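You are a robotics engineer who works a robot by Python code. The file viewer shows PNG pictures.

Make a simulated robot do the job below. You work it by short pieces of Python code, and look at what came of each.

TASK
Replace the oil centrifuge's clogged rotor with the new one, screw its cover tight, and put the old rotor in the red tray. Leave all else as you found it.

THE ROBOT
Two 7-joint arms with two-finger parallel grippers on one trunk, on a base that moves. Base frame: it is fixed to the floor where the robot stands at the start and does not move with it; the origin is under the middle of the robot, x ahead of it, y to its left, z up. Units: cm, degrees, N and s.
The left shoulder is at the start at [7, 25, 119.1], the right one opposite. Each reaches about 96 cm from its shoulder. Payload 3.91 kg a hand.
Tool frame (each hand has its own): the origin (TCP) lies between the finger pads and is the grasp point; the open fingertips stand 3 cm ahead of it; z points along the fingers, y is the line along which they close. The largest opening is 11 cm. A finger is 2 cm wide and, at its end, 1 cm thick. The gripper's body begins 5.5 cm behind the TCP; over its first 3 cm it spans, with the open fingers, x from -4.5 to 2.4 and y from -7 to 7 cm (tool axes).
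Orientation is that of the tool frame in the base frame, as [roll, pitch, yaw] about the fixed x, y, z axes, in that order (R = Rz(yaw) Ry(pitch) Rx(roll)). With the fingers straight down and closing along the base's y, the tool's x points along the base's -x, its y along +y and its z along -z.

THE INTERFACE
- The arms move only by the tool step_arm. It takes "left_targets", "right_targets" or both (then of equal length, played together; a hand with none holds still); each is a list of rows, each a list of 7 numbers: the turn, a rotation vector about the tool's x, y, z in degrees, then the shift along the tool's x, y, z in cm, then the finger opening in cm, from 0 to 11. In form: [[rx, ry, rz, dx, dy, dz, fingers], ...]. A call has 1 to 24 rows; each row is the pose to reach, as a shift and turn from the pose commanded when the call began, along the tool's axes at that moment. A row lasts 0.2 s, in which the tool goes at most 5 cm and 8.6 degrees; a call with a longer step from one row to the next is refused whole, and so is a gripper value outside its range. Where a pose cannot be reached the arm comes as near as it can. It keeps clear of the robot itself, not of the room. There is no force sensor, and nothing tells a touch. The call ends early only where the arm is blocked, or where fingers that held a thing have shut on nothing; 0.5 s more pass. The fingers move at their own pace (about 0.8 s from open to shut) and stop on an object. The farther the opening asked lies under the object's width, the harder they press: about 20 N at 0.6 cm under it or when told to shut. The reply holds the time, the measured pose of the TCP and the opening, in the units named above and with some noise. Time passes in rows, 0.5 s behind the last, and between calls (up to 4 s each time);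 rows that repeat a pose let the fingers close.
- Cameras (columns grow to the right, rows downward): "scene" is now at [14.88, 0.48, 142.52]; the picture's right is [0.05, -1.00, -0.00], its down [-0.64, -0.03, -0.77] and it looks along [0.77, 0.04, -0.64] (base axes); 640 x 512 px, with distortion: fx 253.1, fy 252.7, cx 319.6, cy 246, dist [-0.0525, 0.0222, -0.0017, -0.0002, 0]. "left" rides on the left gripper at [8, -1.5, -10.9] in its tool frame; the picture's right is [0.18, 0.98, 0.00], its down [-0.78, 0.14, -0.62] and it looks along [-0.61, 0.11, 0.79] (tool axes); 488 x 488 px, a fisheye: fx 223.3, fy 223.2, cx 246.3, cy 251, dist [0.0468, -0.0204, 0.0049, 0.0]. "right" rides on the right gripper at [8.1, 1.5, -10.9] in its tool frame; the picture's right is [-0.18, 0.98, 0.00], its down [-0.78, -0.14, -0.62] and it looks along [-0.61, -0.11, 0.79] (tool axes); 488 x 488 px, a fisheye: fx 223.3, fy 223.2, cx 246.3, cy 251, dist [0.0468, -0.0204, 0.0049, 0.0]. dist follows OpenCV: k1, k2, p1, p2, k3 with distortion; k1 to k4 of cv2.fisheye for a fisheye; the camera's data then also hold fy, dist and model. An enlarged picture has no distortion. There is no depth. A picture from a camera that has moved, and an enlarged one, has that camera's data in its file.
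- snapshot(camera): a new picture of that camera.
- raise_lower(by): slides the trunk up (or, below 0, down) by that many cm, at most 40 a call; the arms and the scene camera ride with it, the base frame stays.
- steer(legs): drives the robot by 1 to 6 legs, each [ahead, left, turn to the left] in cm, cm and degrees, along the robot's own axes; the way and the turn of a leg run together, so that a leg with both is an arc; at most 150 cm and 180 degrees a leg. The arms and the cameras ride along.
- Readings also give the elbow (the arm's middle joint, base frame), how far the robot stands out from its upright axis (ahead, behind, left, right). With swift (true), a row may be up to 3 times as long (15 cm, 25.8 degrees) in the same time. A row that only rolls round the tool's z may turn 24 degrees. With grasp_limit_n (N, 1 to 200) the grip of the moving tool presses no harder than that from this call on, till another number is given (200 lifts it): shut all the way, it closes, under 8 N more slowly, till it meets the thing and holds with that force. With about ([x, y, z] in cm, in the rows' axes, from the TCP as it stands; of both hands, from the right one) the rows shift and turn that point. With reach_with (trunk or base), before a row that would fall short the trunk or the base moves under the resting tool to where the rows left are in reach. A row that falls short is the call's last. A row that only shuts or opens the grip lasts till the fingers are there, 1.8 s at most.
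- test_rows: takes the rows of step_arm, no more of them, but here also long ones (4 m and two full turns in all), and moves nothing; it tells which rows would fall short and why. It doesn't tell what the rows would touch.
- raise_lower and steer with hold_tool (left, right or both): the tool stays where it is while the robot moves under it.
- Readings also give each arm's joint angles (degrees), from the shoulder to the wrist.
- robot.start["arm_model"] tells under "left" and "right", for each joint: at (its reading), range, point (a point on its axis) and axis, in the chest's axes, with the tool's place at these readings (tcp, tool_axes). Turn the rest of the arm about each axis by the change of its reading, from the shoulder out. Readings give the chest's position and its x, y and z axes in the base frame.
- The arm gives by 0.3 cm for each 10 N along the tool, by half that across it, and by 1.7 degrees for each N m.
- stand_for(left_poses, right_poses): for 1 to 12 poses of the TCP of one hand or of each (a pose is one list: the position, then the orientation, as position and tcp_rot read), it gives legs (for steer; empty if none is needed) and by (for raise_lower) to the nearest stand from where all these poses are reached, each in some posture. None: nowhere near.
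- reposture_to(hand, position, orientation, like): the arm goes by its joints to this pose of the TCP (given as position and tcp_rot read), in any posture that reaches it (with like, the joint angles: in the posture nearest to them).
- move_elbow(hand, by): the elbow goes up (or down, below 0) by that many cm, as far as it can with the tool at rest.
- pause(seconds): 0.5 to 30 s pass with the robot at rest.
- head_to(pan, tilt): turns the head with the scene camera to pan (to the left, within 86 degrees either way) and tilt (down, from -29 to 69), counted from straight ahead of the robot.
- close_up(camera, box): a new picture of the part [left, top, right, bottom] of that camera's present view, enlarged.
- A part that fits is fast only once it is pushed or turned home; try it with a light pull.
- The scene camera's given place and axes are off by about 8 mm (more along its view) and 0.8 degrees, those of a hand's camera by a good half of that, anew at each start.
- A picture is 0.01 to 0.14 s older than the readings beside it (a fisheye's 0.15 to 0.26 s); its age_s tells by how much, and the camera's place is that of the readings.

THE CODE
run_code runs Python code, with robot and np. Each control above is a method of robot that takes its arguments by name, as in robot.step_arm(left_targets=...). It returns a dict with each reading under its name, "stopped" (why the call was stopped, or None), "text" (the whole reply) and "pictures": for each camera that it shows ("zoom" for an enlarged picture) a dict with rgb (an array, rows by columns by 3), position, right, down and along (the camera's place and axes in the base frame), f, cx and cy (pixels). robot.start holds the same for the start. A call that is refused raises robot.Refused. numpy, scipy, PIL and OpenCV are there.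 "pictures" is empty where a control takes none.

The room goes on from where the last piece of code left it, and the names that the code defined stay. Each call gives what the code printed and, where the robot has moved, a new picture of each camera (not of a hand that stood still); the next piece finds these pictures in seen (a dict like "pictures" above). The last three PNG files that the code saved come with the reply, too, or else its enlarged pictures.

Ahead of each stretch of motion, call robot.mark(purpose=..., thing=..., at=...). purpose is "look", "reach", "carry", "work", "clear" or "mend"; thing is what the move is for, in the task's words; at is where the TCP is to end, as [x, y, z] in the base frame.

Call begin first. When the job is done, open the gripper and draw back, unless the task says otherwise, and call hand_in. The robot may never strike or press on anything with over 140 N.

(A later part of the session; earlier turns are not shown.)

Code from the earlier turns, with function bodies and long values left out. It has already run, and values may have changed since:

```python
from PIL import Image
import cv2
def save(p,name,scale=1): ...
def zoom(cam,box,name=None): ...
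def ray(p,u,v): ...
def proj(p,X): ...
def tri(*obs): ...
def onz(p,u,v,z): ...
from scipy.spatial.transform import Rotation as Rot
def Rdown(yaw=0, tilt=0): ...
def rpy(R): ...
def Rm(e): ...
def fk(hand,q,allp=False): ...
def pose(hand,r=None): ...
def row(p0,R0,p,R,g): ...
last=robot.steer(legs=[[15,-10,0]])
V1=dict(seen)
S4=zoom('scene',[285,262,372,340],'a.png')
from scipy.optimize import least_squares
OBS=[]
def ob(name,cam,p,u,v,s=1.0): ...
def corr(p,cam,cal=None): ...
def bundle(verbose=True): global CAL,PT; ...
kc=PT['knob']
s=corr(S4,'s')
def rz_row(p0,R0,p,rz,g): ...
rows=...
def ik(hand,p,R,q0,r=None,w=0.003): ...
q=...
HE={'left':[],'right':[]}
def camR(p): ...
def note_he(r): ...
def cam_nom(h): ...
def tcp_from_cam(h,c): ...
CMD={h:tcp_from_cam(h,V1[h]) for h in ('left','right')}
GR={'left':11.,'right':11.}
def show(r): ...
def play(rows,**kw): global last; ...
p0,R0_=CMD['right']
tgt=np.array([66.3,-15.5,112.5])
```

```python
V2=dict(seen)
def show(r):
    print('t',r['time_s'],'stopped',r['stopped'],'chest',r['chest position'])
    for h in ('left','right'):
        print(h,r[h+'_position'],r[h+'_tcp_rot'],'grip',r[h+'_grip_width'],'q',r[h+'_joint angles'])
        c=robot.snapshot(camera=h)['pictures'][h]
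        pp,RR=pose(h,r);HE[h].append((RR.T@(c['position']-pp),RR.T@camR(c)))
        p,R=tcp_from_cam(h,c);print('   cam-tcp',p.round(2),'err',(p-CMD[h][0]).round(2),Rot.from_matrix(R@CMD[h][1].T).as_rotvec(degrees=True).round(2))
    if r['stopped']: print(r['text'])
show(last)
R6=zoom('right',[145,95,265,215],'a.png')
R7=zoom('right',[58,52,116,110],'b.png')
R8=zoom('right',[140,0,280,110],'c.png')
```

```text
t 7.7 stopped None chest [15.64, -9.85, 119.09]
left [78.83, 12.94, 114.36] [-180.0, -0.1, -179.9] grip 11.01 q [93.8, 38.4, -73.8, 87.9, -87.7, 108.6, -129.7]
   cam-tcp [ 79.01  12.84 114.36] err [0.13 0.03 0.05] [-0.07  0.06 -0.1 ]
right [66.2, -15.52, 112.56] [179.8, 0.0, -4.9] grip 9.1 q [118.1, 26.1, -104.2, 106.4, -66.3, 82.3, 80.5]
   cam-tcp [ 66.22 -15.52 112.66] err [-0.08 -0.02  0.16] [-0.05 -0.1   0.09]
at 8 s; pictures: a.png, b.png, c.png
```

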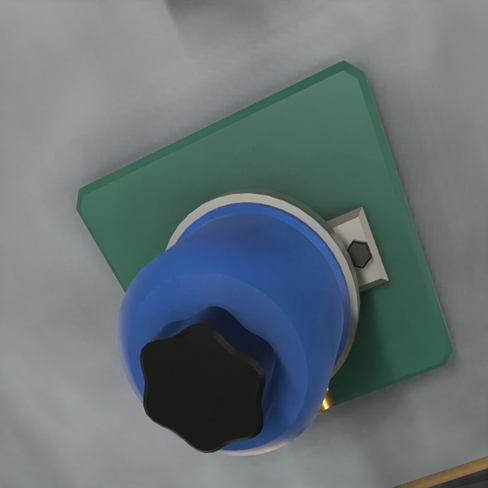

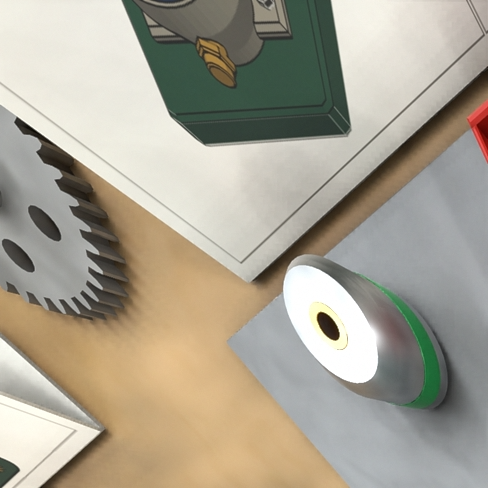

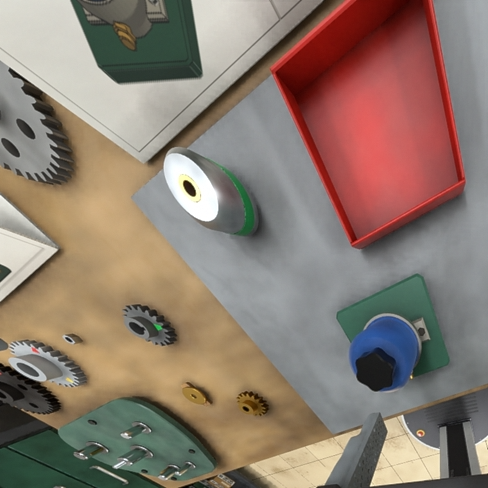

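```python
OBS[:]=[o for o in OBS if not(o[0]=='knob' and o[1]=='r' and o[3]==300) and not(o[0] in('trayBL','trayFL') and o[1]=='l')]
ob('knob','r',R6,205,389);ob('boltR','r',R6,359,254);ob('rotor','r',R7,328,326);ob('matBL','r',R7,228,342,2)
ob('trayFL','r',R8,353,247);ob('trayFR','r',R8,465,181);ob('trayBL','r',R8,272,69,2);ob('matFL','r',R8,333,436);ob('matFR','r',V2['right'],377,176.5);ob('gearY','r',R8,251,404,2)
bundle();kc=PT['knob']
for uv in [(203,323),(262,369),(262,431),(209,451),(146,408),(143,347)]:
    X=onz(corr(R6,'r'),*uv,kc[2]-0.1)-kc;print(np.hypot(X[0],X[1]).round(2),np.degrees(np.arctan2(X[1],X[0])).round(1)%60)
```

```text
s [ 0.33 -0.07 -0.81  0.23 -0.2   0.3 ] [0.2  0.27 0.22 0.19 0.17 0.15]
l [ 0.05  0.1   0.22 -0.08 -0.18  0.39] [0.15 0.19 0.22 0.19 0.17 0.18]
r [-0.24 -0.05  0.1   0.45 -0.44 -0.28] [0.09 0.17 0.22 0.14 0.13 0.12]
boltL [68.24 -4.95 90.65] [0.08 0.09 0.3 ]
boltR [ 68.93 -13.69  90.74] [0.05 0.06 0.3 ]
gearY [64.46 24.06 87.83] [0.14 0.18 0.36]
knob [ 68.51  -9.3  103.08] [0.05 0.06 0.26]
matBL [91.09 15.66 87.41] [0.18 0.14 0.34]
matFL [53.69 12.19 87.58] [0.1  0.13 0.34]
matFR [ 58.04 -36.98  87.43] [0.13 0.14 0.38]
nip [62.97 -9.78 91.14] [0.08 0.07 0.29]
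rotor [87.42  4.24 93.07] [0.12 0.1  0.3 ]
trayBL [91.64 -7.41 90.85] [0.21 0.12 0.39]
trayFL [79.68 -8.66 91.18] [0.13 0.15 0.39]
trayFR [ 81.32 -22.27  90.7 ] [0.09 0.09 0.31]
rms 0.55 []
1.99 36.7
1.94 33.400000000000006
2.1 33.80000000000001
2.1 37.80000000000001
2.09 32.0
2.08 37.1
at 8 s; pictures: none, as the robot has not moved
```

```python
def seg_rows(h,wps,vmax=3.5,wmax=8.3):
    # waypoints (p,R,g[,vmax]) in the base frame -> rows
    p0,R0=CMD[h];pp,Rp,gp=p0,R0,GR[h];rows=[]
    for w in wps:
        p,R,g=np.array(w[0],float),w[1],w[2];vm=w[3] if len(w)>3 else vmax
        rv=Rot.from_matrix(Rp.T@R).as_rotvec(degrees=True)
        n=max(1,int(np.ceil(max(np.linalg.norm(p-pp)/vm,np.linalg.norm(rv)/wmax)-1e-6)))
        for f in np.linspace(0,1,n+1)[1:]:
            rows.append(row(p0,R0,pp+f*(p-pp),Rp@Rot.from_rotvec(rv*f,degrees=True).as_matrix(),float(gp+f*(g-gp))))
        pp,Rp,gp=p,R,g
    return rows
def go(h,*wps,**kw): return play({h:seg_rows(h,wps)},**kw)
go('right',([68.51,-9.3,107.6],Rdown(-264.8),7))
R9=zoom('right',[180,110,340,270],'a.png')
S6=zoom('scene',[295,240,365,310],'b.png')
```

```text
t 10.5 stopped None chest [15.52, -9.92, 119.12]
left [78.84, 12.98, 114.36] [-180.0, -0.1, -179.9] grip 11.01 q [93.7, 38.4, -73.8, 88.0, -87.7, 108.5, -129.7]
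   cam-tcp [ 79.01  12.88 114.35] err [0.13 0.07 0.04] [-0.1   0.05 -0.11]
right [68.47, -9.29, 107.65] [179.7, 0.3, -84.6] grip 6.9 q [120.5, 13.9, -115.3, 99.1, -61.7, 70.4, 158.2]
   cam-tcp [ 68.43  -9.31 107.66] err [-0.08 -0.01  0.06] [0.15 0.38 0.1 ]
at 11 s; pictures: scene, right, a.png, b.png
```

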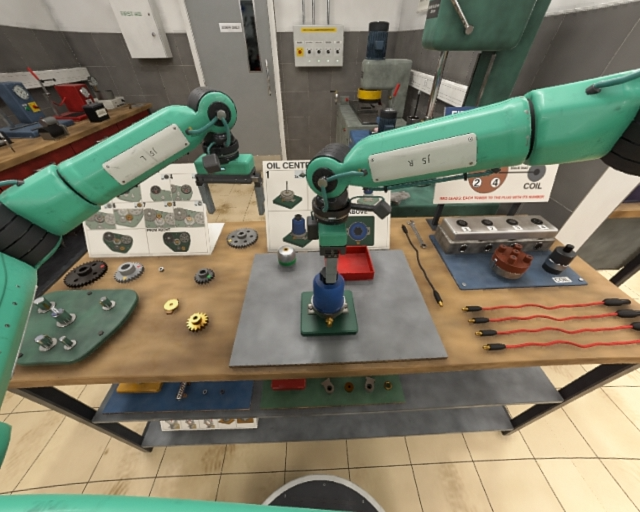

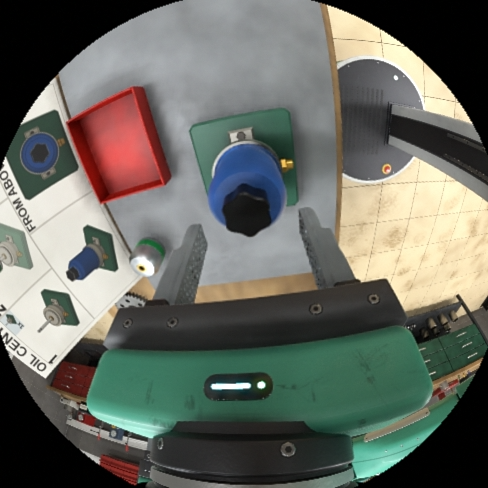

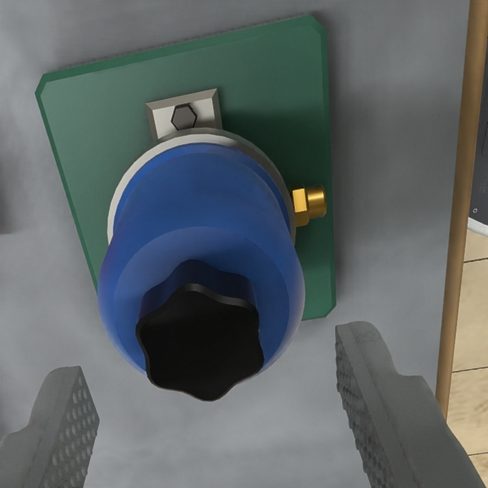

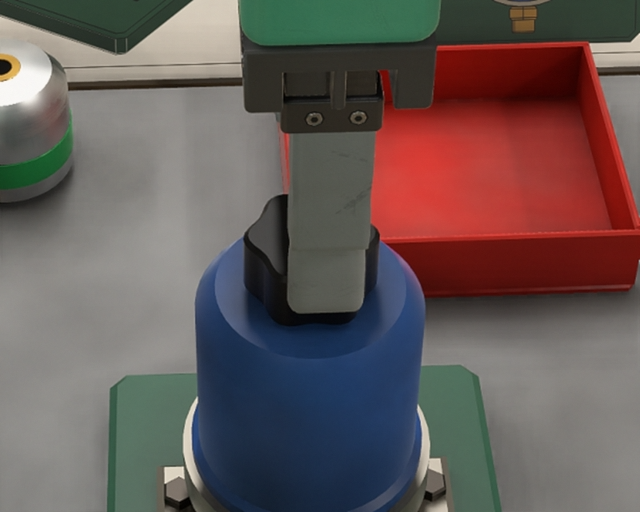

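```python
from PIL import ImageDraw
V3=dict(seen)
ob('knob','r',R9,202,345.5);ob('boltR','r',R9,184,118)
R10=zoom('right',[125,232,175,282])
def find_ring(p,near=None,rad=120):
    # centre of the dark bore inside the brass bush
    im=np.asarray(p['rgb']).astype(np.uint8);hsv=cv2.cvtColor(im,cv2.COLOR_RGB2HSV)
    m=((hsv[...,0]>12)&(hsv[...,0]<35)&(hsv[...,1]>70)&(hsv[...,2]>120)).astype(np.uint8)
    if near is not None:
        yy,xx=np.mgrid[:m.shape[0],:m.shape[1]];m&=(np.hypot(xx-near[0],yy-near[1])<rad).astype(np.uint8)
    cs,hi=cv2.findContours(m,cv2.RETR_EXTERNAL,cv2.CHAIN_APPROX_NONE)
    c=max(cs,key=cv2.contourArea);return cv2.fitEllipse(c),c[:,0]
e,_=find_ring(R10,proj(corr(R10,'r'),PT['rotor'])[0],60);print(e,proj(corr(R10,'r'),PT['rotor']))
ob('rotor','r',R10,*e[0])
bundle();kc=PT['knob']
p,R=tcp_from_cam('right',R9)
def overlay(pic,cam,pts,name,scale=2,col='red'):
    im=Image.fromarray(np.asarray(pic['rgb']).astype(np.uint8));im=im.resize((im.width*scale,im.height*scale),Image.LANCZOS);d=ImageDraw.Draw(im)
    for u,v in (proj(corr(pic,cam),np.array(pts))+0.5)*scale: d.ellipse([u-1.2,v-1.2,u+1.2,v+1.2],fill=col)
    im.save(name)
def circ(c,r,n=48,R=np.eye(3)): 
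    t=np.linspace(0,2*np.pi,n,endpoint=False);return list(np.array(c)+r*np.stack([np.cos(t),np.sin(t),0*t],1)@R.T)
tips=[p+R@np.array([x,y,z]) for x in (-1,1) for y in (-3.45,3.45,4.45,-4.45) for z in (3,2,1)]
overlay(R9,'r',tips+circ(kc,2.05)+circ(kc-[0,0,2.1],2.05),'a.png');overlay(S6,'s',tips+circ(kc,2.05)+circ(kc-[0,0,2.1],2.05),'b.png')
```

```text
((175.60592651367188, 340.0502014160156), (62.73958206176758, 98.72296905517578), 110.07086181640625) [[167.4294847  347.02451044]]
s [ 0.29 -0.16 -0.78  0.16 -0.21  0.27] [0.2  0.27 0.22 0.19 0.17 0.14]
l [ 0.13  0.17  0.29 -0.1  -0.16  0.42] [0.14 0.19 0.23 0.19 0.17 0.18]
r [-0.17 -0.23 -0.08  0.12 -0.61 -0.3 ] [0.06 0.17 0.22 0.11 0.08 0.11]
boltL [68.33 -4.89 90.54] [0.08 0.08 0.3 ]
boltR [ 69.01 -13.64  90.71] [0.04 0.04 0.3 ]
gearY [64.56 24.19 87.71] [0.13 0.18 0.37]
knob [ 68.6   -9.25 103.01] [0.04 0.04 0.27]
matBL [91.26 15.77 87.34] [0.17 0.13 0.34]
matFL [53.77 12.28 87.47] [0.1  0.12 0.35]
matFR [ 58.06 -37.    87.44] [0.13 0.14 0.39]
nip [63.02 -9.77 91.07] [0.08 0.06 0.31]
rotor [87.6   4.33 92.91] [0.11 0.09 0.31]
trayBL [91.8  -7.37 90.69] [0.21 0.11 0.4 ]
trayFL [79.78 -8.66 91.15] [0.13 0.14 0.4 ]
trayFR [ 81.43 -22.25  90.58] [0.09 0.08 0.32]
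rms 0.7 [('matFL', 'r', [-0.0, -2.1]), ('boltR', 'r', [0.4, -2.2])]
at 11 s; pictures: a.png, b.png
```

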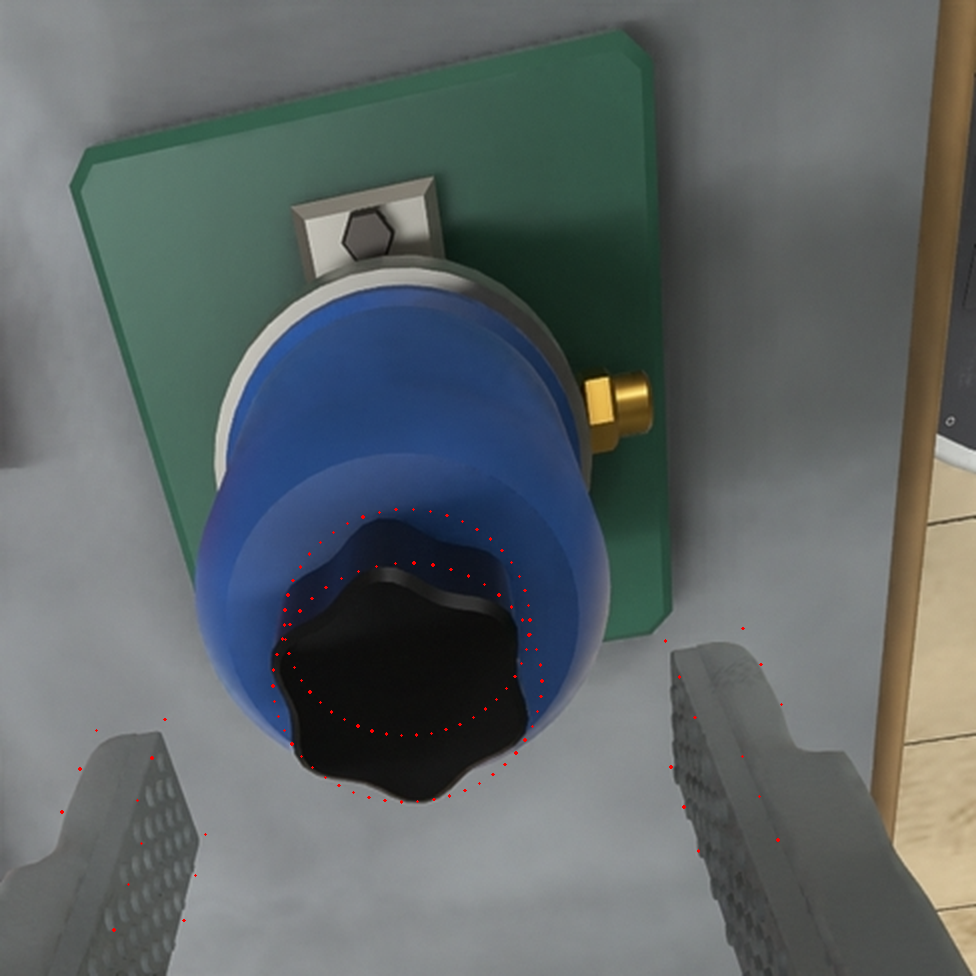

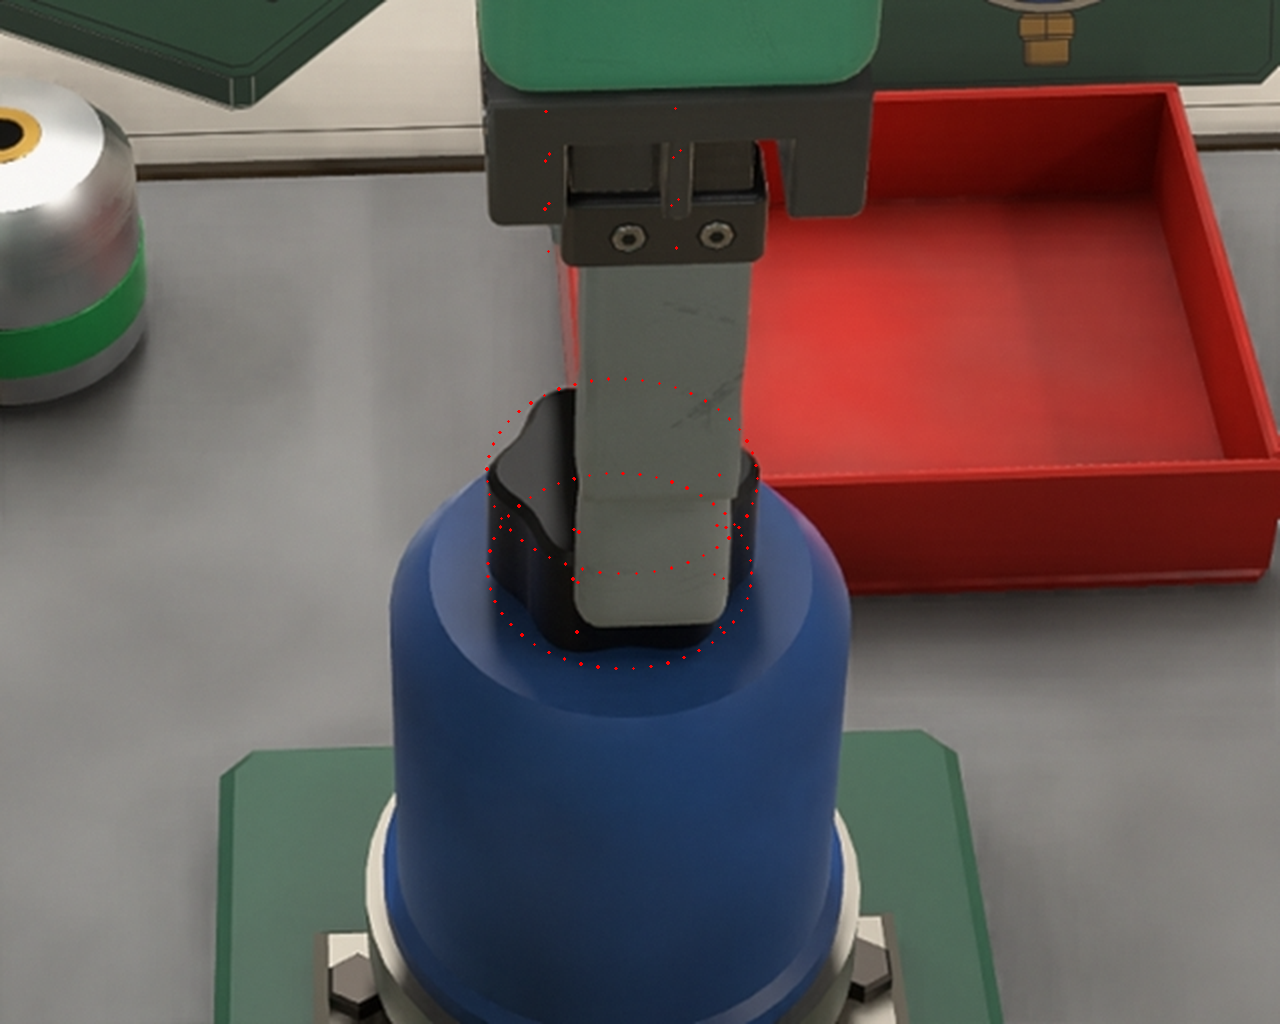

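```python
K=np.array([68.62,-9.26,104.35]);Y0=-264.8
go('right',(K,Rdown(Y0),5.2,1.8),(K,Rdown(Y0),0))
R11=zoom('right',[170,100,340,270],'a.png')
S7=zoom('scene',[285,262,372,340],'b.png')
L6=zoom('left',[30,25,170,150],'c.png')
```

```text
t 12.1 stopped None chest [15.64, -9.82, 119.08]
left [78.87, 12.93, 114.44] [-180.0, -0.1, -179.9] grip 11.01 q [93.8, 38.5, -73.8, 88.1, -87.7, 108.6, -129.6]
   cam-tcp [ 79.    12.89 114.38] err [0.12 0.08 0.06] [-0.13 -0.05 -0.06]
right [68.75, -9.2, 104.49] [-179.8, 0.0, -84.5] grip 3.52 q [118.3, 13.1, -117.2, 99.8, -64.7, 67.4, 159.6]
   cam-tcp [ 68.73  -9.24 104.54] err [0.11 0.02 0.19] [ 0.1  -0.3   0.14]
at 12 s; pictures: scene, right, a.png, b.png, c.png
```

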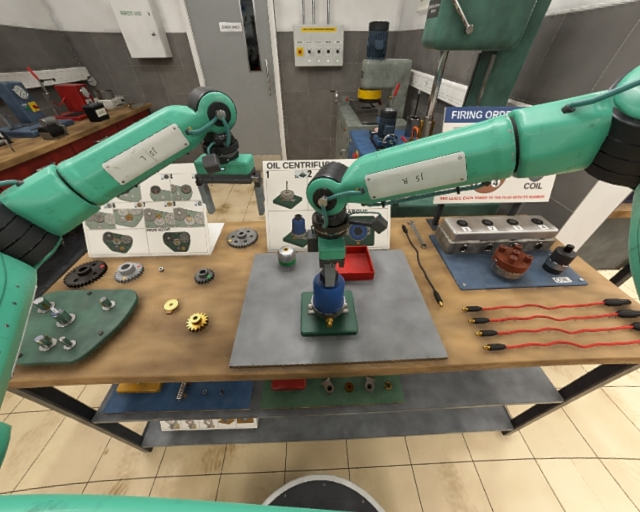

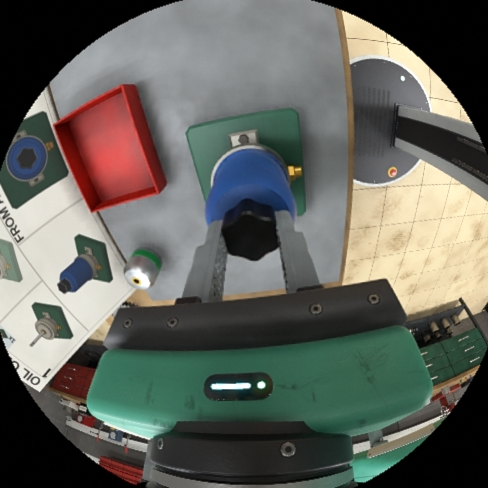

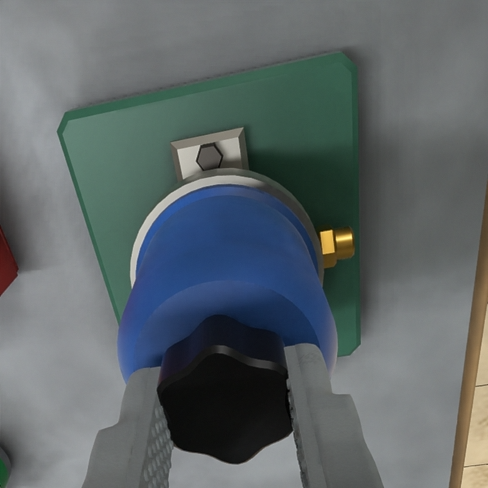

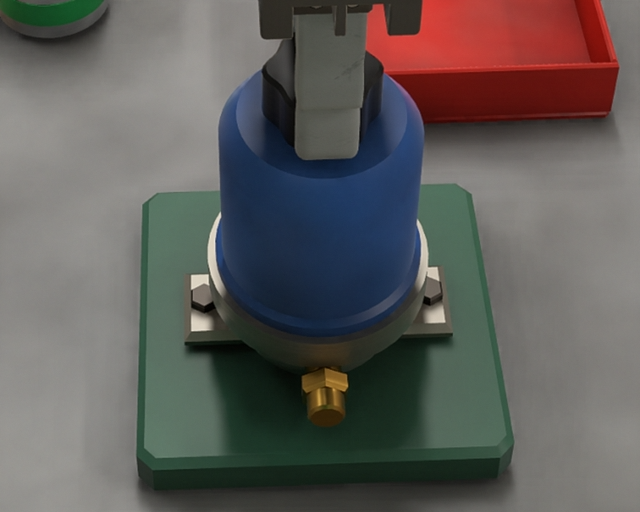

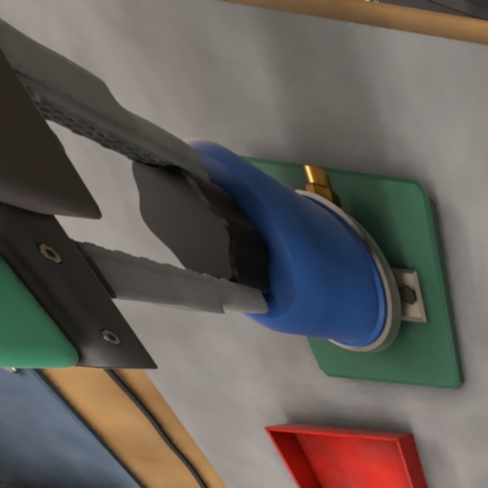

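```python
robot.mark(purpose='work',thing="oil centrifuge's cover",at=[68.6,-9.3,104.5])
play({'right':[[0,0,-a_,0,0,0,0] for a_ in (5,12,20)]})
R12=zoom('right',[170,100,340,270],'a.png')
S8=zoom('scene',[285,262,372,340],'b.png')
```

```text
t 13.1 stopped None chest [15.64, -9.81, 119.08]
left [78.87, 12.93, 114.44] [-180.0, -0.1, -179.9] grip 11.01 q [93.8, 38.5, -73.8, 88.1, -87.7, 108.6, -129.6]
   cam-tcp [ 79.    12.88 114.38] err [0.12 0.07 0.06] [-0.14 -0.05 -0.07]
right [68.74, -9.2, 104.5] [-179.8, 0.0, -65.5] grip 3.52 q [116.3, 14.1, -114.8, 99.8, -66.8, 69.4, 141.4]
   cam-tcp [ 68.65  -9.3  104.43] err [ 0.03 -0.04  0.08] [ 0.17 -0.29 -0.67]
at 13 s; pictures: scene, right, a.png, b.png
```

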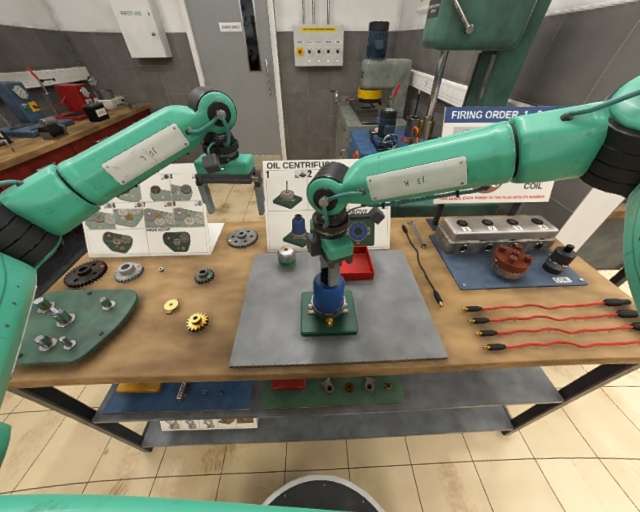

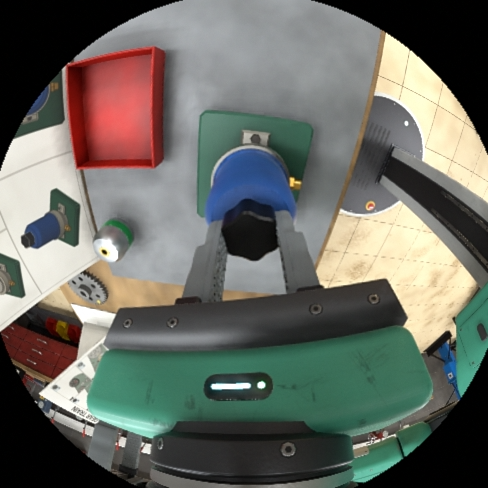

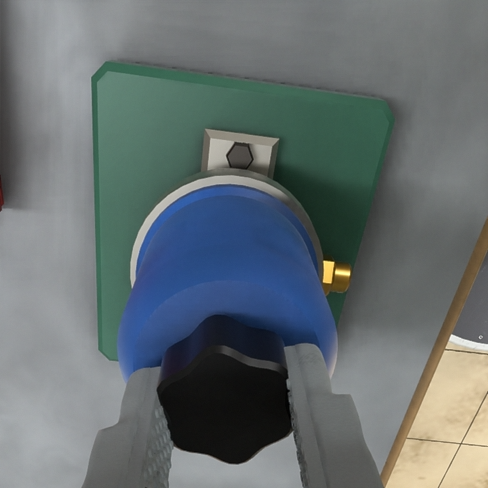

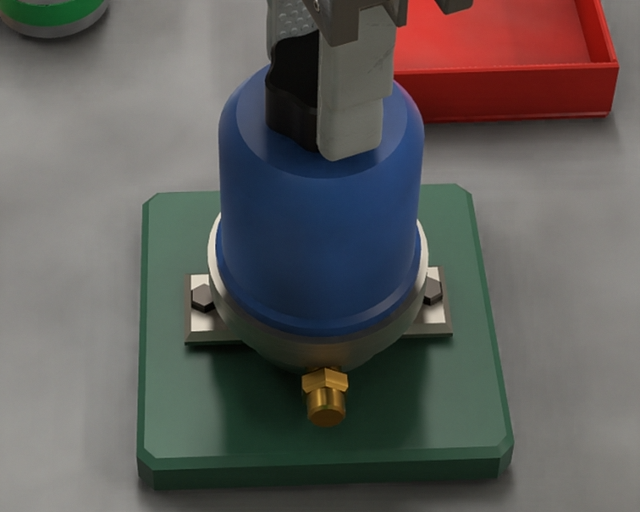

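```python
n=15
rows=[[0,0,-300*f,0,0,-0.3*f,0] for f in np.linspace(0,1,n+1)[1:]]
print(robot.test_rows(right_targets=rows)['text'])
try: play({'right':rows})
except robot.Refused as e:
    print(e); play({'right':[r_[:5]+[0,0] for r_ in rows]})
R13=zoom('right',[170,100,340,270],'a.png')
S9=zoom('scene',[285,262,372,340],'b.png')
L7=zoom('left',[30,25,170,150],'c.png')
```

```text
every row is in reach
t 16.6 stopped None chest [15.7, -9.77, 119.08]
left [78.9, 12.93, 114.43] [-180.0, -0.1, -179.9] grip 11.01 q [93.8, 38.5, -73.7, 88.1, -87.6, 108.6, -129.6]
   cam-tcp [ 79.03  12.88 114.36] err [0.15 0.07 0.05] [-0.14 -0.04 -0.07]
right [68.86, -9.2, 104.59] [-179.8, -0.1, -124.9] grip 3.52 q [98.3, 18.3, -92.9, 99.6, -82.5, 88.4, -154.0]
   cam-tcp [ 68.62  -9.18 104.66] err [-0.    0.08  0.01] [-0.11  0.04 -0.26]
at 17 s; pictures: scene, right, a.png, b.png, c.png
```

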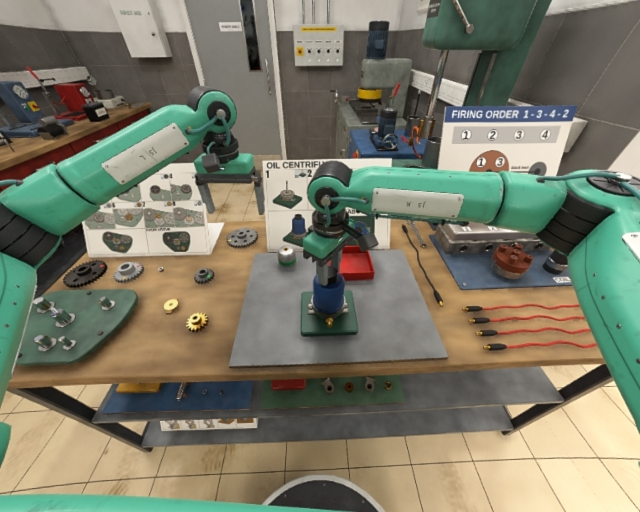

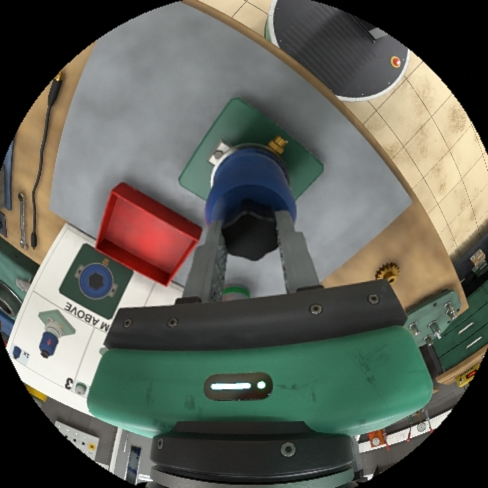

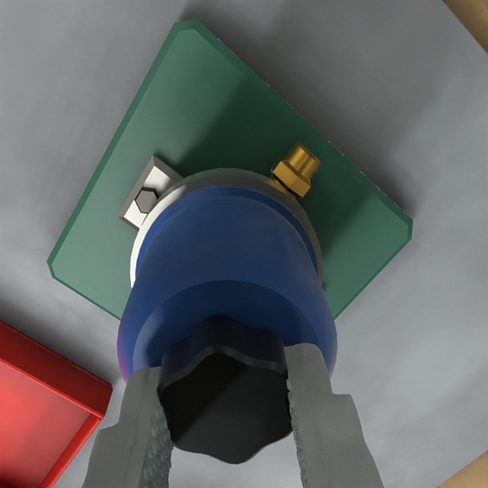

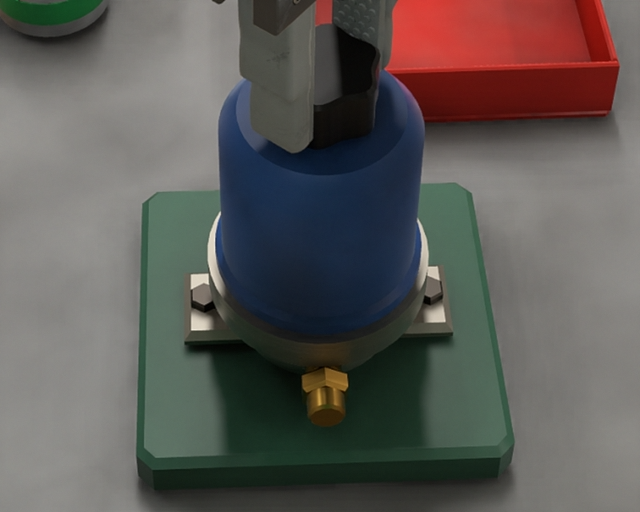

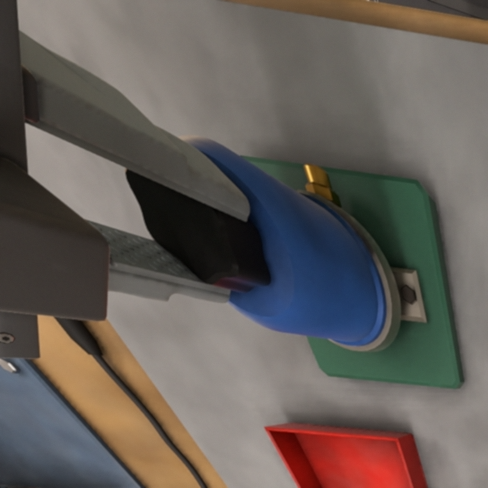

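```python
play({'right':[[0,0,-8,0,0,-0.15,0],[0,0,-10,0,0,-0.5,0]]})
R14=zoom('right',[170,100,340,270],'a.png')
S10=zoom('scene',[285,262,372,340],'b.png')
```

```text
t 17.2 stopped None chest [15.94, -9.85, 119.01]
left [79.03, 12.95, 114.37] [-180.0, -0.2, -179.9] grip 11.01 q [93.8, 38.5, -73.7, 88.1, -87.6, 108.6, -129.6]
   cam-tcp [ 79.16  12.98 114.34] err [0.27 0.17 0.02] [-0.13  0.09 -0.07]
right [68.86, -9.2, 104.59] [-180.0, -0.1, -115.1] grip 3.52 q [98.0, 18.4, -92.3, 99.8, -82.9, 88.9, -163.6]
   cam-tcp [ 68.68  -9.22 104.63] err [ 0.06  0.04 -0.52] [-0.09  0.01 -0.32]
at 17 s; pictures: scene, right, a.png, b.png
```

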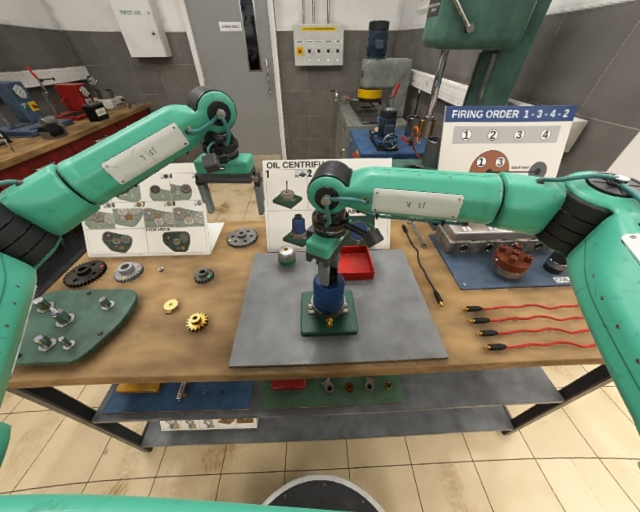

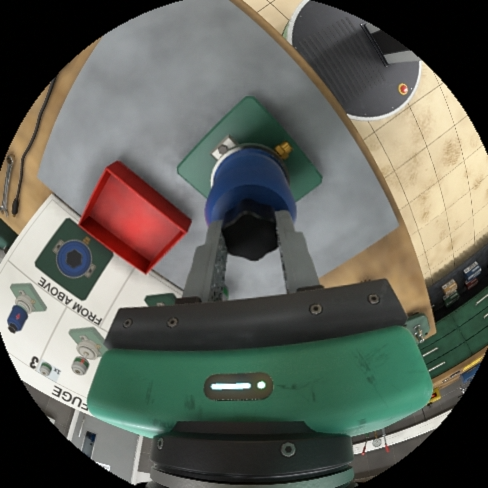

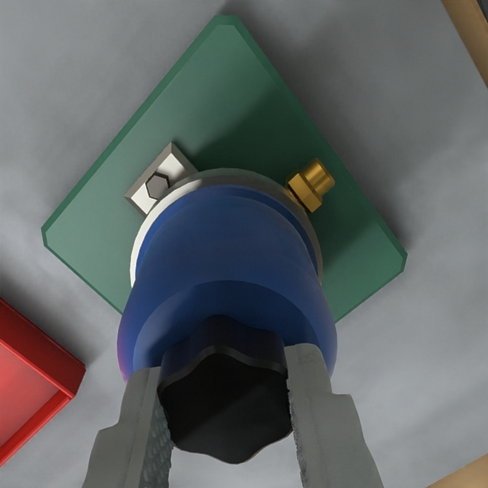

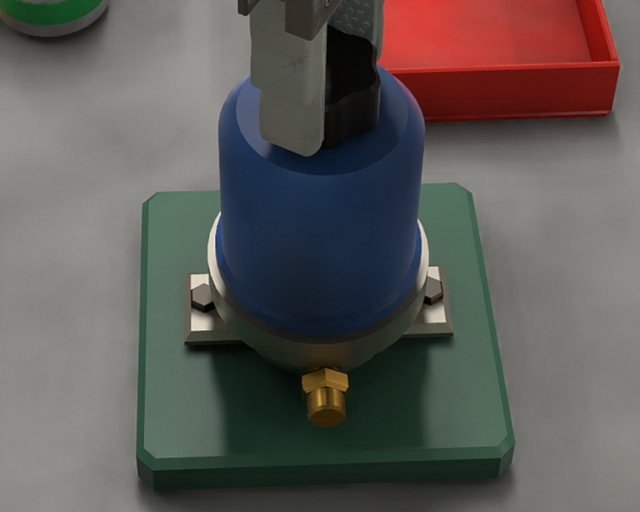

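```python
robot.mark(purpose='work',thing="oil centrifuge's cover",at=[68.6,-9.3,104.9])
rows=[[0,0,0,0,0,0.55,0],[0,0,0,0,0,0.55,5.8]]+[[0,0,299.8*f,0,0,0.55,5.8] for f in np.linspace(0,1,14)[1:]]+[[0,0,299.8,0,0,0.55,4.8],[0,0,299.8,0,0,0.55,0]]
play({'right':rows})
R15=zoom('right',[170,100,340,270],'a.png')
if abs(last['right_grip_width']-3.52)<0.15 and not last['stopped']:
    play({'right':[[0,0,-300*f,0,0,-0.2*f-0.35*min(1,f*3),0] for f in np.linspace(0,1,15)[1:]]})
    R16=zoom('right',[170,100,340,270],'b.png')
    S11=zoom('scene',[285,262,372,340],'c.png')
```

```text
t 21.8 stopped None chest [15.68, -9.73, 118.96]
left [78.91, 13.0, 114.35] [-179.9, -0.1, -179.9] grip 11.01 q [93.8, 38.4, -73.7, 88.0, -87.7, 108.6, -129.6]
   cam-tcp [ 78.93  13.07 114.48] err [0.05 0.26 0.17] [-0.08  0.01 -0.12]
right [68.61, -9.11, 104.75] [180.0, 0.1, -54.6] grip 3.53 q [115.3, 14.6, -113.2, 99.6, -67.6, 71.0, 131.0]
   cam-tcp [ 68.53  -9.08 104.66] err [-0.09  0.18  0.06] [ 0.07  0.09 -0.09]
t 25.0 stopped None chest [15.88, -9.87, 119.06]
left [78.93, 12.92, 114.29] [-179.9, -0.2, -179.9] grip 11.01 q [93.8, 38.5, -73.7, 88.2, -87.6, 108.6, -129.5]
   cam-tcp [ 79.04  13.01 114.33] err [0.15 0.2  0.02] [-0.21  0.04 -0.1 ]
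right [68.69, -9.15, 104.76] [-179.9, 0.2, -114.3] grip 3.53 q [97.6, 18.5, -91.5, 99.9, -83.3, 89.3, -164.2]
   cam-tcp [ 68.67  -9.19 104.81] err [ 0.05  0.07 -0.34] [ 0.18 -0.09  0.13]
at 25 s; pictures: scene, a.png, b.png, c.png
```

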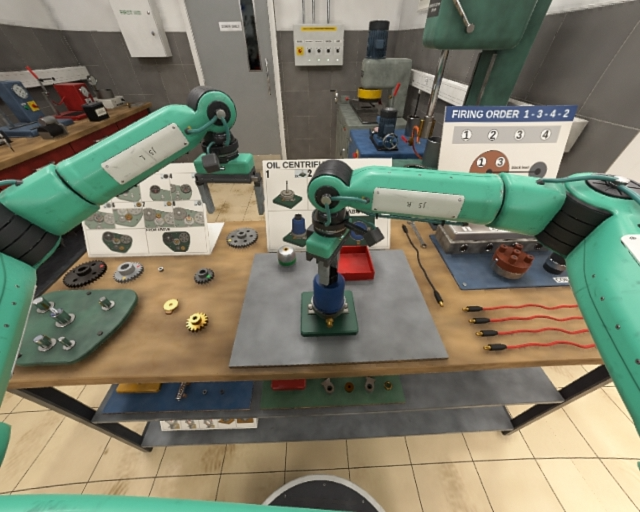

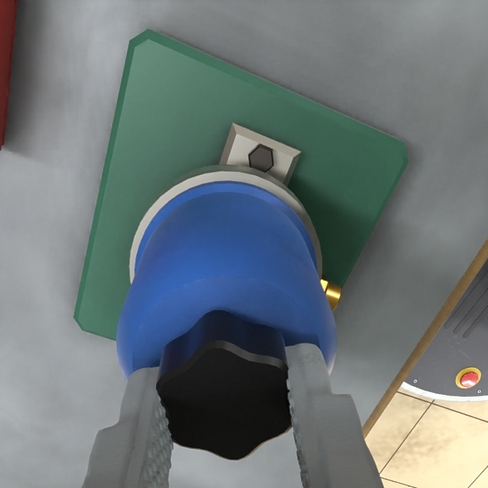

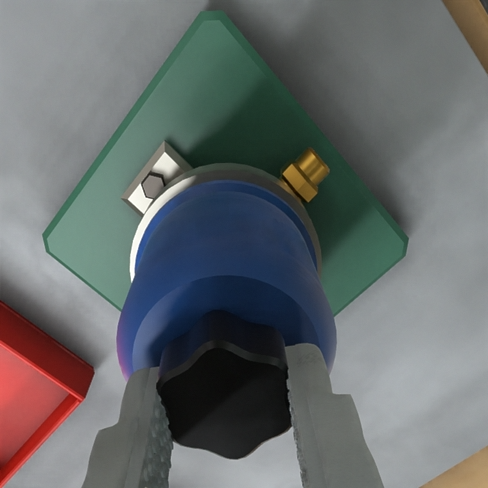

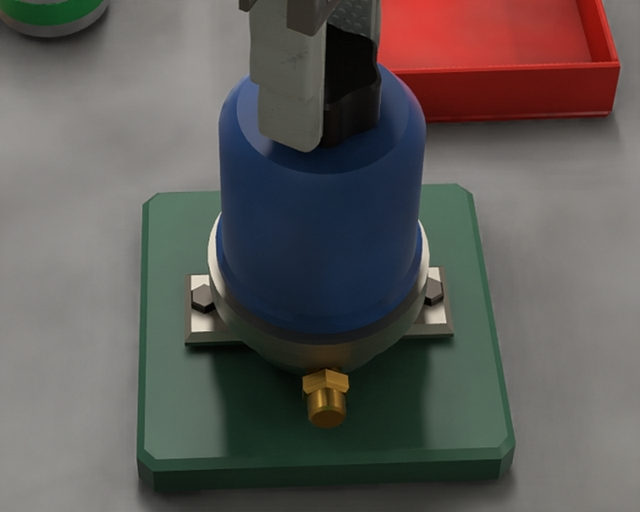

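```python
robot.mark(purpose='work',thing="oil centrifuge's cover",at=[68.6,-9.3,105.3])
dz=0.42
rows=[[0,0,0,0,0,dz,0],[0,0,0,0,0,dz,5.8]]+[[0,0,300*f,0,0,dz,5.8] for f in np.linspace(0,1,14)[1:]]+[[0,0,300,0,0,dz,4.8],[0,0,300,0,0,dz,0]]
play({'right':rows})
R17=zoom('right',[170,100,340,270],'a.png')
if abs(last['right_grip_width']-3.52)<0.15 and not last['stopped']:
    play({'right':[[0,0,-300*f,0,0,-0.2*f-0.4*min(1,f*3),0] for f in np.linspace(0,1,15)[1:]]})
    R18=zoom('right',[170,100,340,270],'b.png')
    S12=zoom('scene',[285,262,372,340],'c.png')
```

```text
t 29.5 stopped None chest [15.65, -9.79, 119.16]
left [78.89, 12.88, 114.31] [-180.0, -0.1, -179.9] grip 11.01 q [93.8, 38.4, -73.8, 88.0, -87.7, 108.6, -129.6]
   cam-tcp [ 78.99  12.96 114.34] err [0.11 0.15 0.03] [-0.19  0.03 -0.11]
right [68.66, -9.12, 104.83] [-179.8, 0.1, -54.8] grip 3.53 q [114.2, 15.2, -111.6, 99.8, -68.8, 72.2, 131.7]
   cam-tcp [ 68.64  -9.24 104.87] err [0.02 0.02 0.14] [ 0.1  -0.09 -0.18]
t 32.7 stopped None chest [15.71, -9.72, 119.15]
left [78.91, 12.9, 114.3] [-179.9, -0.2, -179.9] grip 11.01 q [93.8, 38.5, -73.7, 88.2, -87.6, 108.6, -129.5]
   cam-tcp [ 79.02  12.99 114.33] err [0.14 0.18 0.02] [-0.21  0.03 -0.11]
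right [68.68, -9.16, 104.96] [179.9, 0.2, -114.4] grip 3.53 q [97.6, 18.5, -91.5, 99.8, -83.1, 89.4, -164.3]
   cam-tcp [ 68.66  -9.2  104.91] err [ 0.04  0.06 -0.42] [ 0.3  -0.1   0.12]
at 33 s; pictures: scene, a.png, b.png, c.png
```

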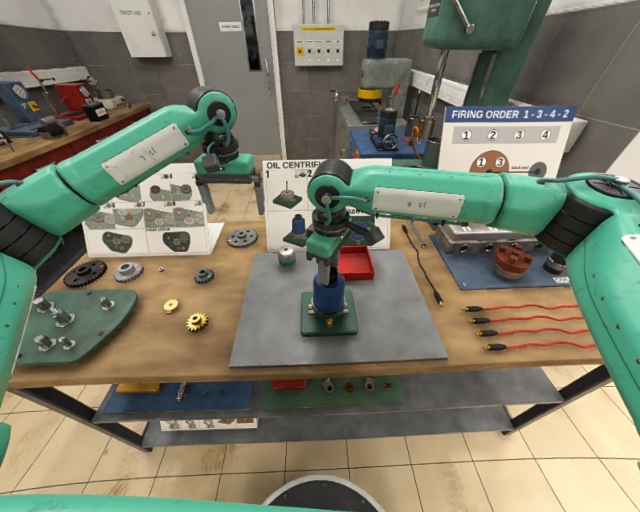

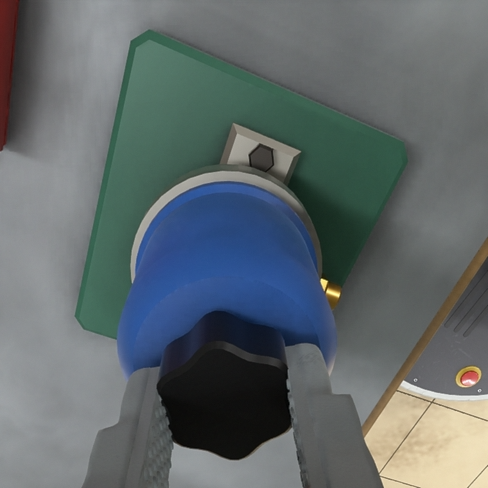

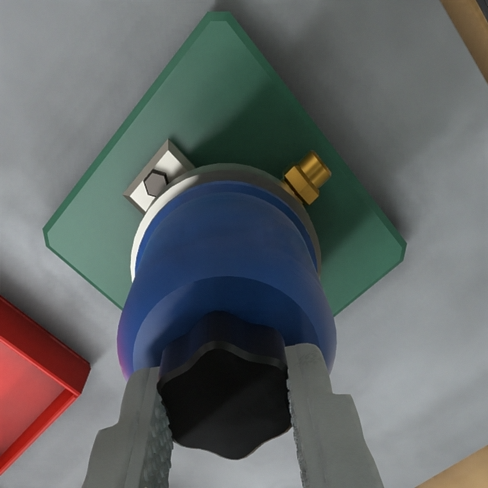

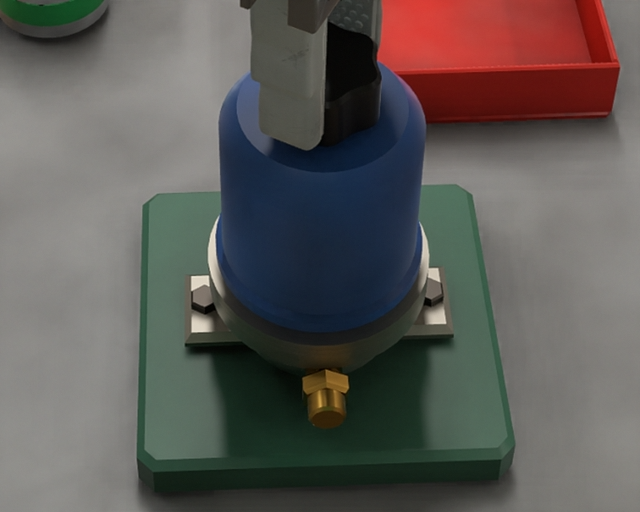

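```python
def edge_v(p,u0,u1,v0,v1,fn,sign):
    im=np.asarray(p['rgb']).astype(float);pr=fn(im)[v0:v1,u0:u1].mean(1);g=sign*np.gradient(pr);i=g.argmax()
    w=np.clip(g[max(i-2,0):i+3],0,None);return v0+(np.arange(max(i-2,0),max(i-2,0)+len(w))*w).sum()/w.sum()
def rise(p):
    ref=edge_v(p,200,260,165,210,lambda im:im[...,0],-1) if 0 else edge_v(p,165,205,175,210,lambda im:im[...,0],-1)
    rim=edge_v(p,305,335,322,350,lambda im:im[...,2]-im[...,0],-1)
    sh=edge_v(p,318,338,160,190,lambda im:im[...,2],1)
    return round(ref,2),round(rim-ref,2),round(sh-ref,2)
for n,p in (('0',S7),('20',S8),('320',S9),('330',S10),('630',S11),('930',S12)): print(n,rise(p))
s=corr(S12,'s');print(proj(s,[[64.9,-9.3,94],[64.9,-9.3,95],[65.8,-9.3,101],[65.8,-9.3,102]]))
Image.fromarray(np.hstack([np.asarray(p['rgb'])[140:400,200:440] for p in (S7,S9,S11,S12)]).astype(np.uint8)).resize((1920,520),Image.LANCZOS).save('a.png')
L8=zoom('left',[85,40,155,110],'b.png')
```

```text
0 (np.float64(191.23), np.float64(144.98), np.float64(-13.15))
20 (np.float64(191.23), np.float64(144.88), np.float64(-13.35))
320 (np.float64(190.69), np.float64(152.32), np.float64(-16.02))
330 (np.float64(190.71), np.float64(152.96), np.float64(-15.9))
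630 (np.float64(191.21), np.float64(153.08), np.float64(-17.6))
930 (np.float64(191.94), np.float64(139.84), np.float64(-20.16))
[[315.94323739 320.8858136 ]
 [316.39842863 303.88203566]
 [320.10268175 172.33408388]
 [320.6393566  152.36757181]]
at 33 s; pictures: a.png, b.png
```

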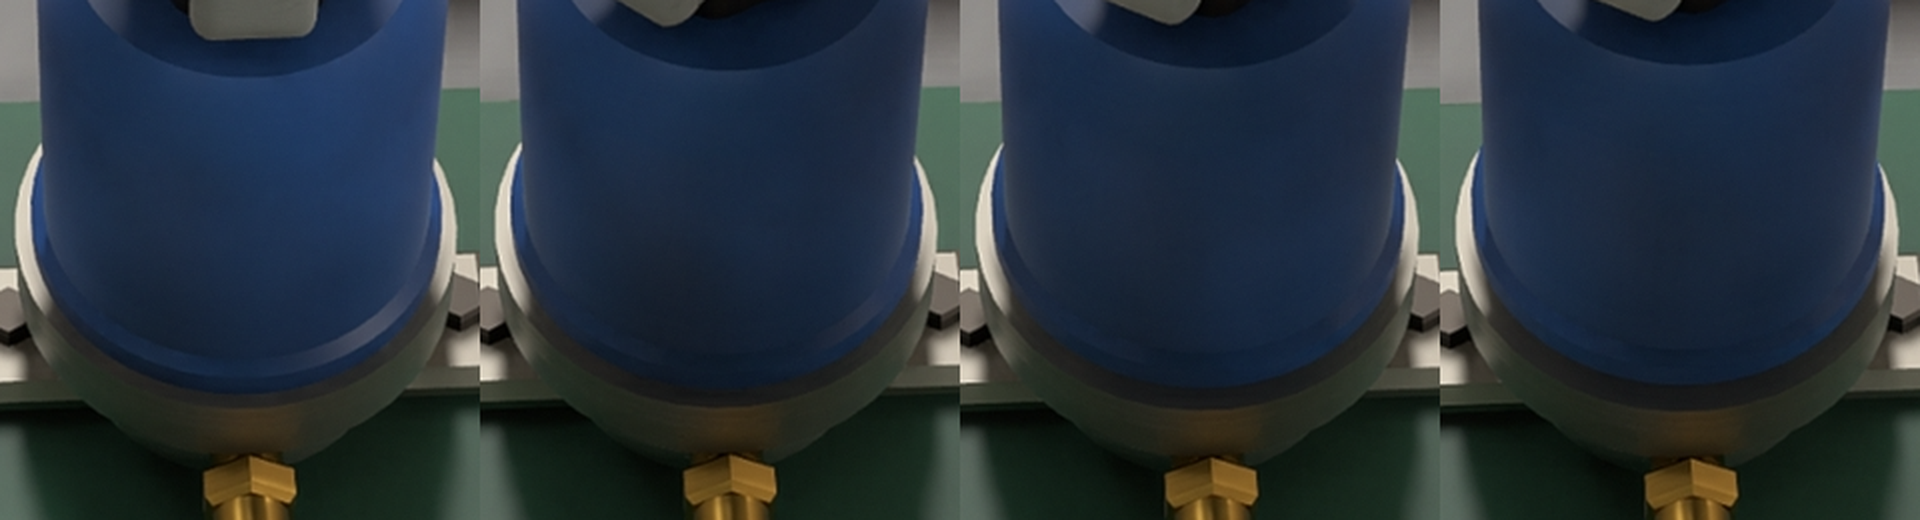

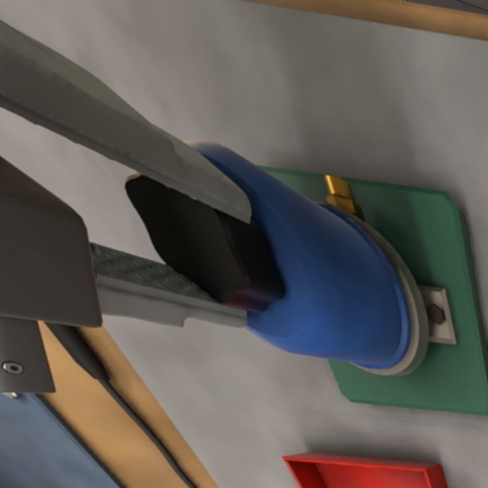

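```python
TURN=930
def unscrew(zgrip):
    global TURN
    dz=CMD['right'][0][2]-zgrip
    rows=[[0,0,0,0,0,dz,0],[0,0,0,0,0,dz,5.8]]+[[0,0,300*f,0,0,dz,5.8] for f in np.linspace(0,1,14)[1:]]+[[0,0,300,0,0,dz,4.8],[0,0,300,0,0,dz,0]]
    play({'right':rows})
    assert abs(last['right_grip_width']-3.52)<0.15 and not last['stopped']
    play({'right':[[0,0,-300*f,0,0,-0.12*f-0.55*min(1,f*3),0] for f in np.linspace(0,1,15)[1:]]})
    TURN+=300
robot.mark(purpose='work',thing="oil centrifuge's cover",at=[68.6,-9.3,105.4])
unscrew(104.86)
R18=zoom('right',[170,100,340,270],'b.png')
S13=zoom('scene',[285,262,372,340],'c.png');print(TURN,rise(S13))
```

```text
t 37.4 stopped None chest [15.6, -9.68, 118.96]
left [78.9, 12.91, 114.35] [-179.9, -0.1, -179.9] grip 11.01 q [93.8, 38.4, -73.7, 88.0, -87.6, 108.6, -129.7]
   cam-tcp [ 78.9   13.01 114.38] err [0.02 0.2  0.07] [-0.04 -0.08 -0.08]
right [68.55, -9.19, 104.99] [-180.0, 0.1, -54.6] grip 3.5 q [113.9, 15.3, -110.9, 99.6, -68.9, 73.0, 131.6]
   cam-tcp [ 68.53  -9.12 105.09] err [-0.09  0.14  0.23] [ 0.14  0.02 -0.07]
t 40.7 stopped None chest [15.78, -9.68, 118.97]
left [79.13, 13.02, 114.42] [-179.9, -0.2, -179.9] grip 11.01 q [93.9, 38.5, -73.7, 88.2, -87.6, 108.7, -129.5]
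   cam-tcp [ 79.    13.07 114.33] err [0.12 0.26 0.01] [-0.02  0.11 -0.12]
right [68.7, -9.15, 105.14] [-179.9, 0.2, -114.3] grip 3.52 q [97.5, 18.6, -90.9, 100.0, -83.3, 89.8, -164.3]
   cam-tcp [ 68.63  -9.09 105.21] err [ 0.01  0.17 -0.32] [ 0.23 -0.24  0.38]
1230 (np.float64(190.99), np.float64(137.87), np.float64(-22.68))
at 41 s; pictures: scene, b.png, c.png
```

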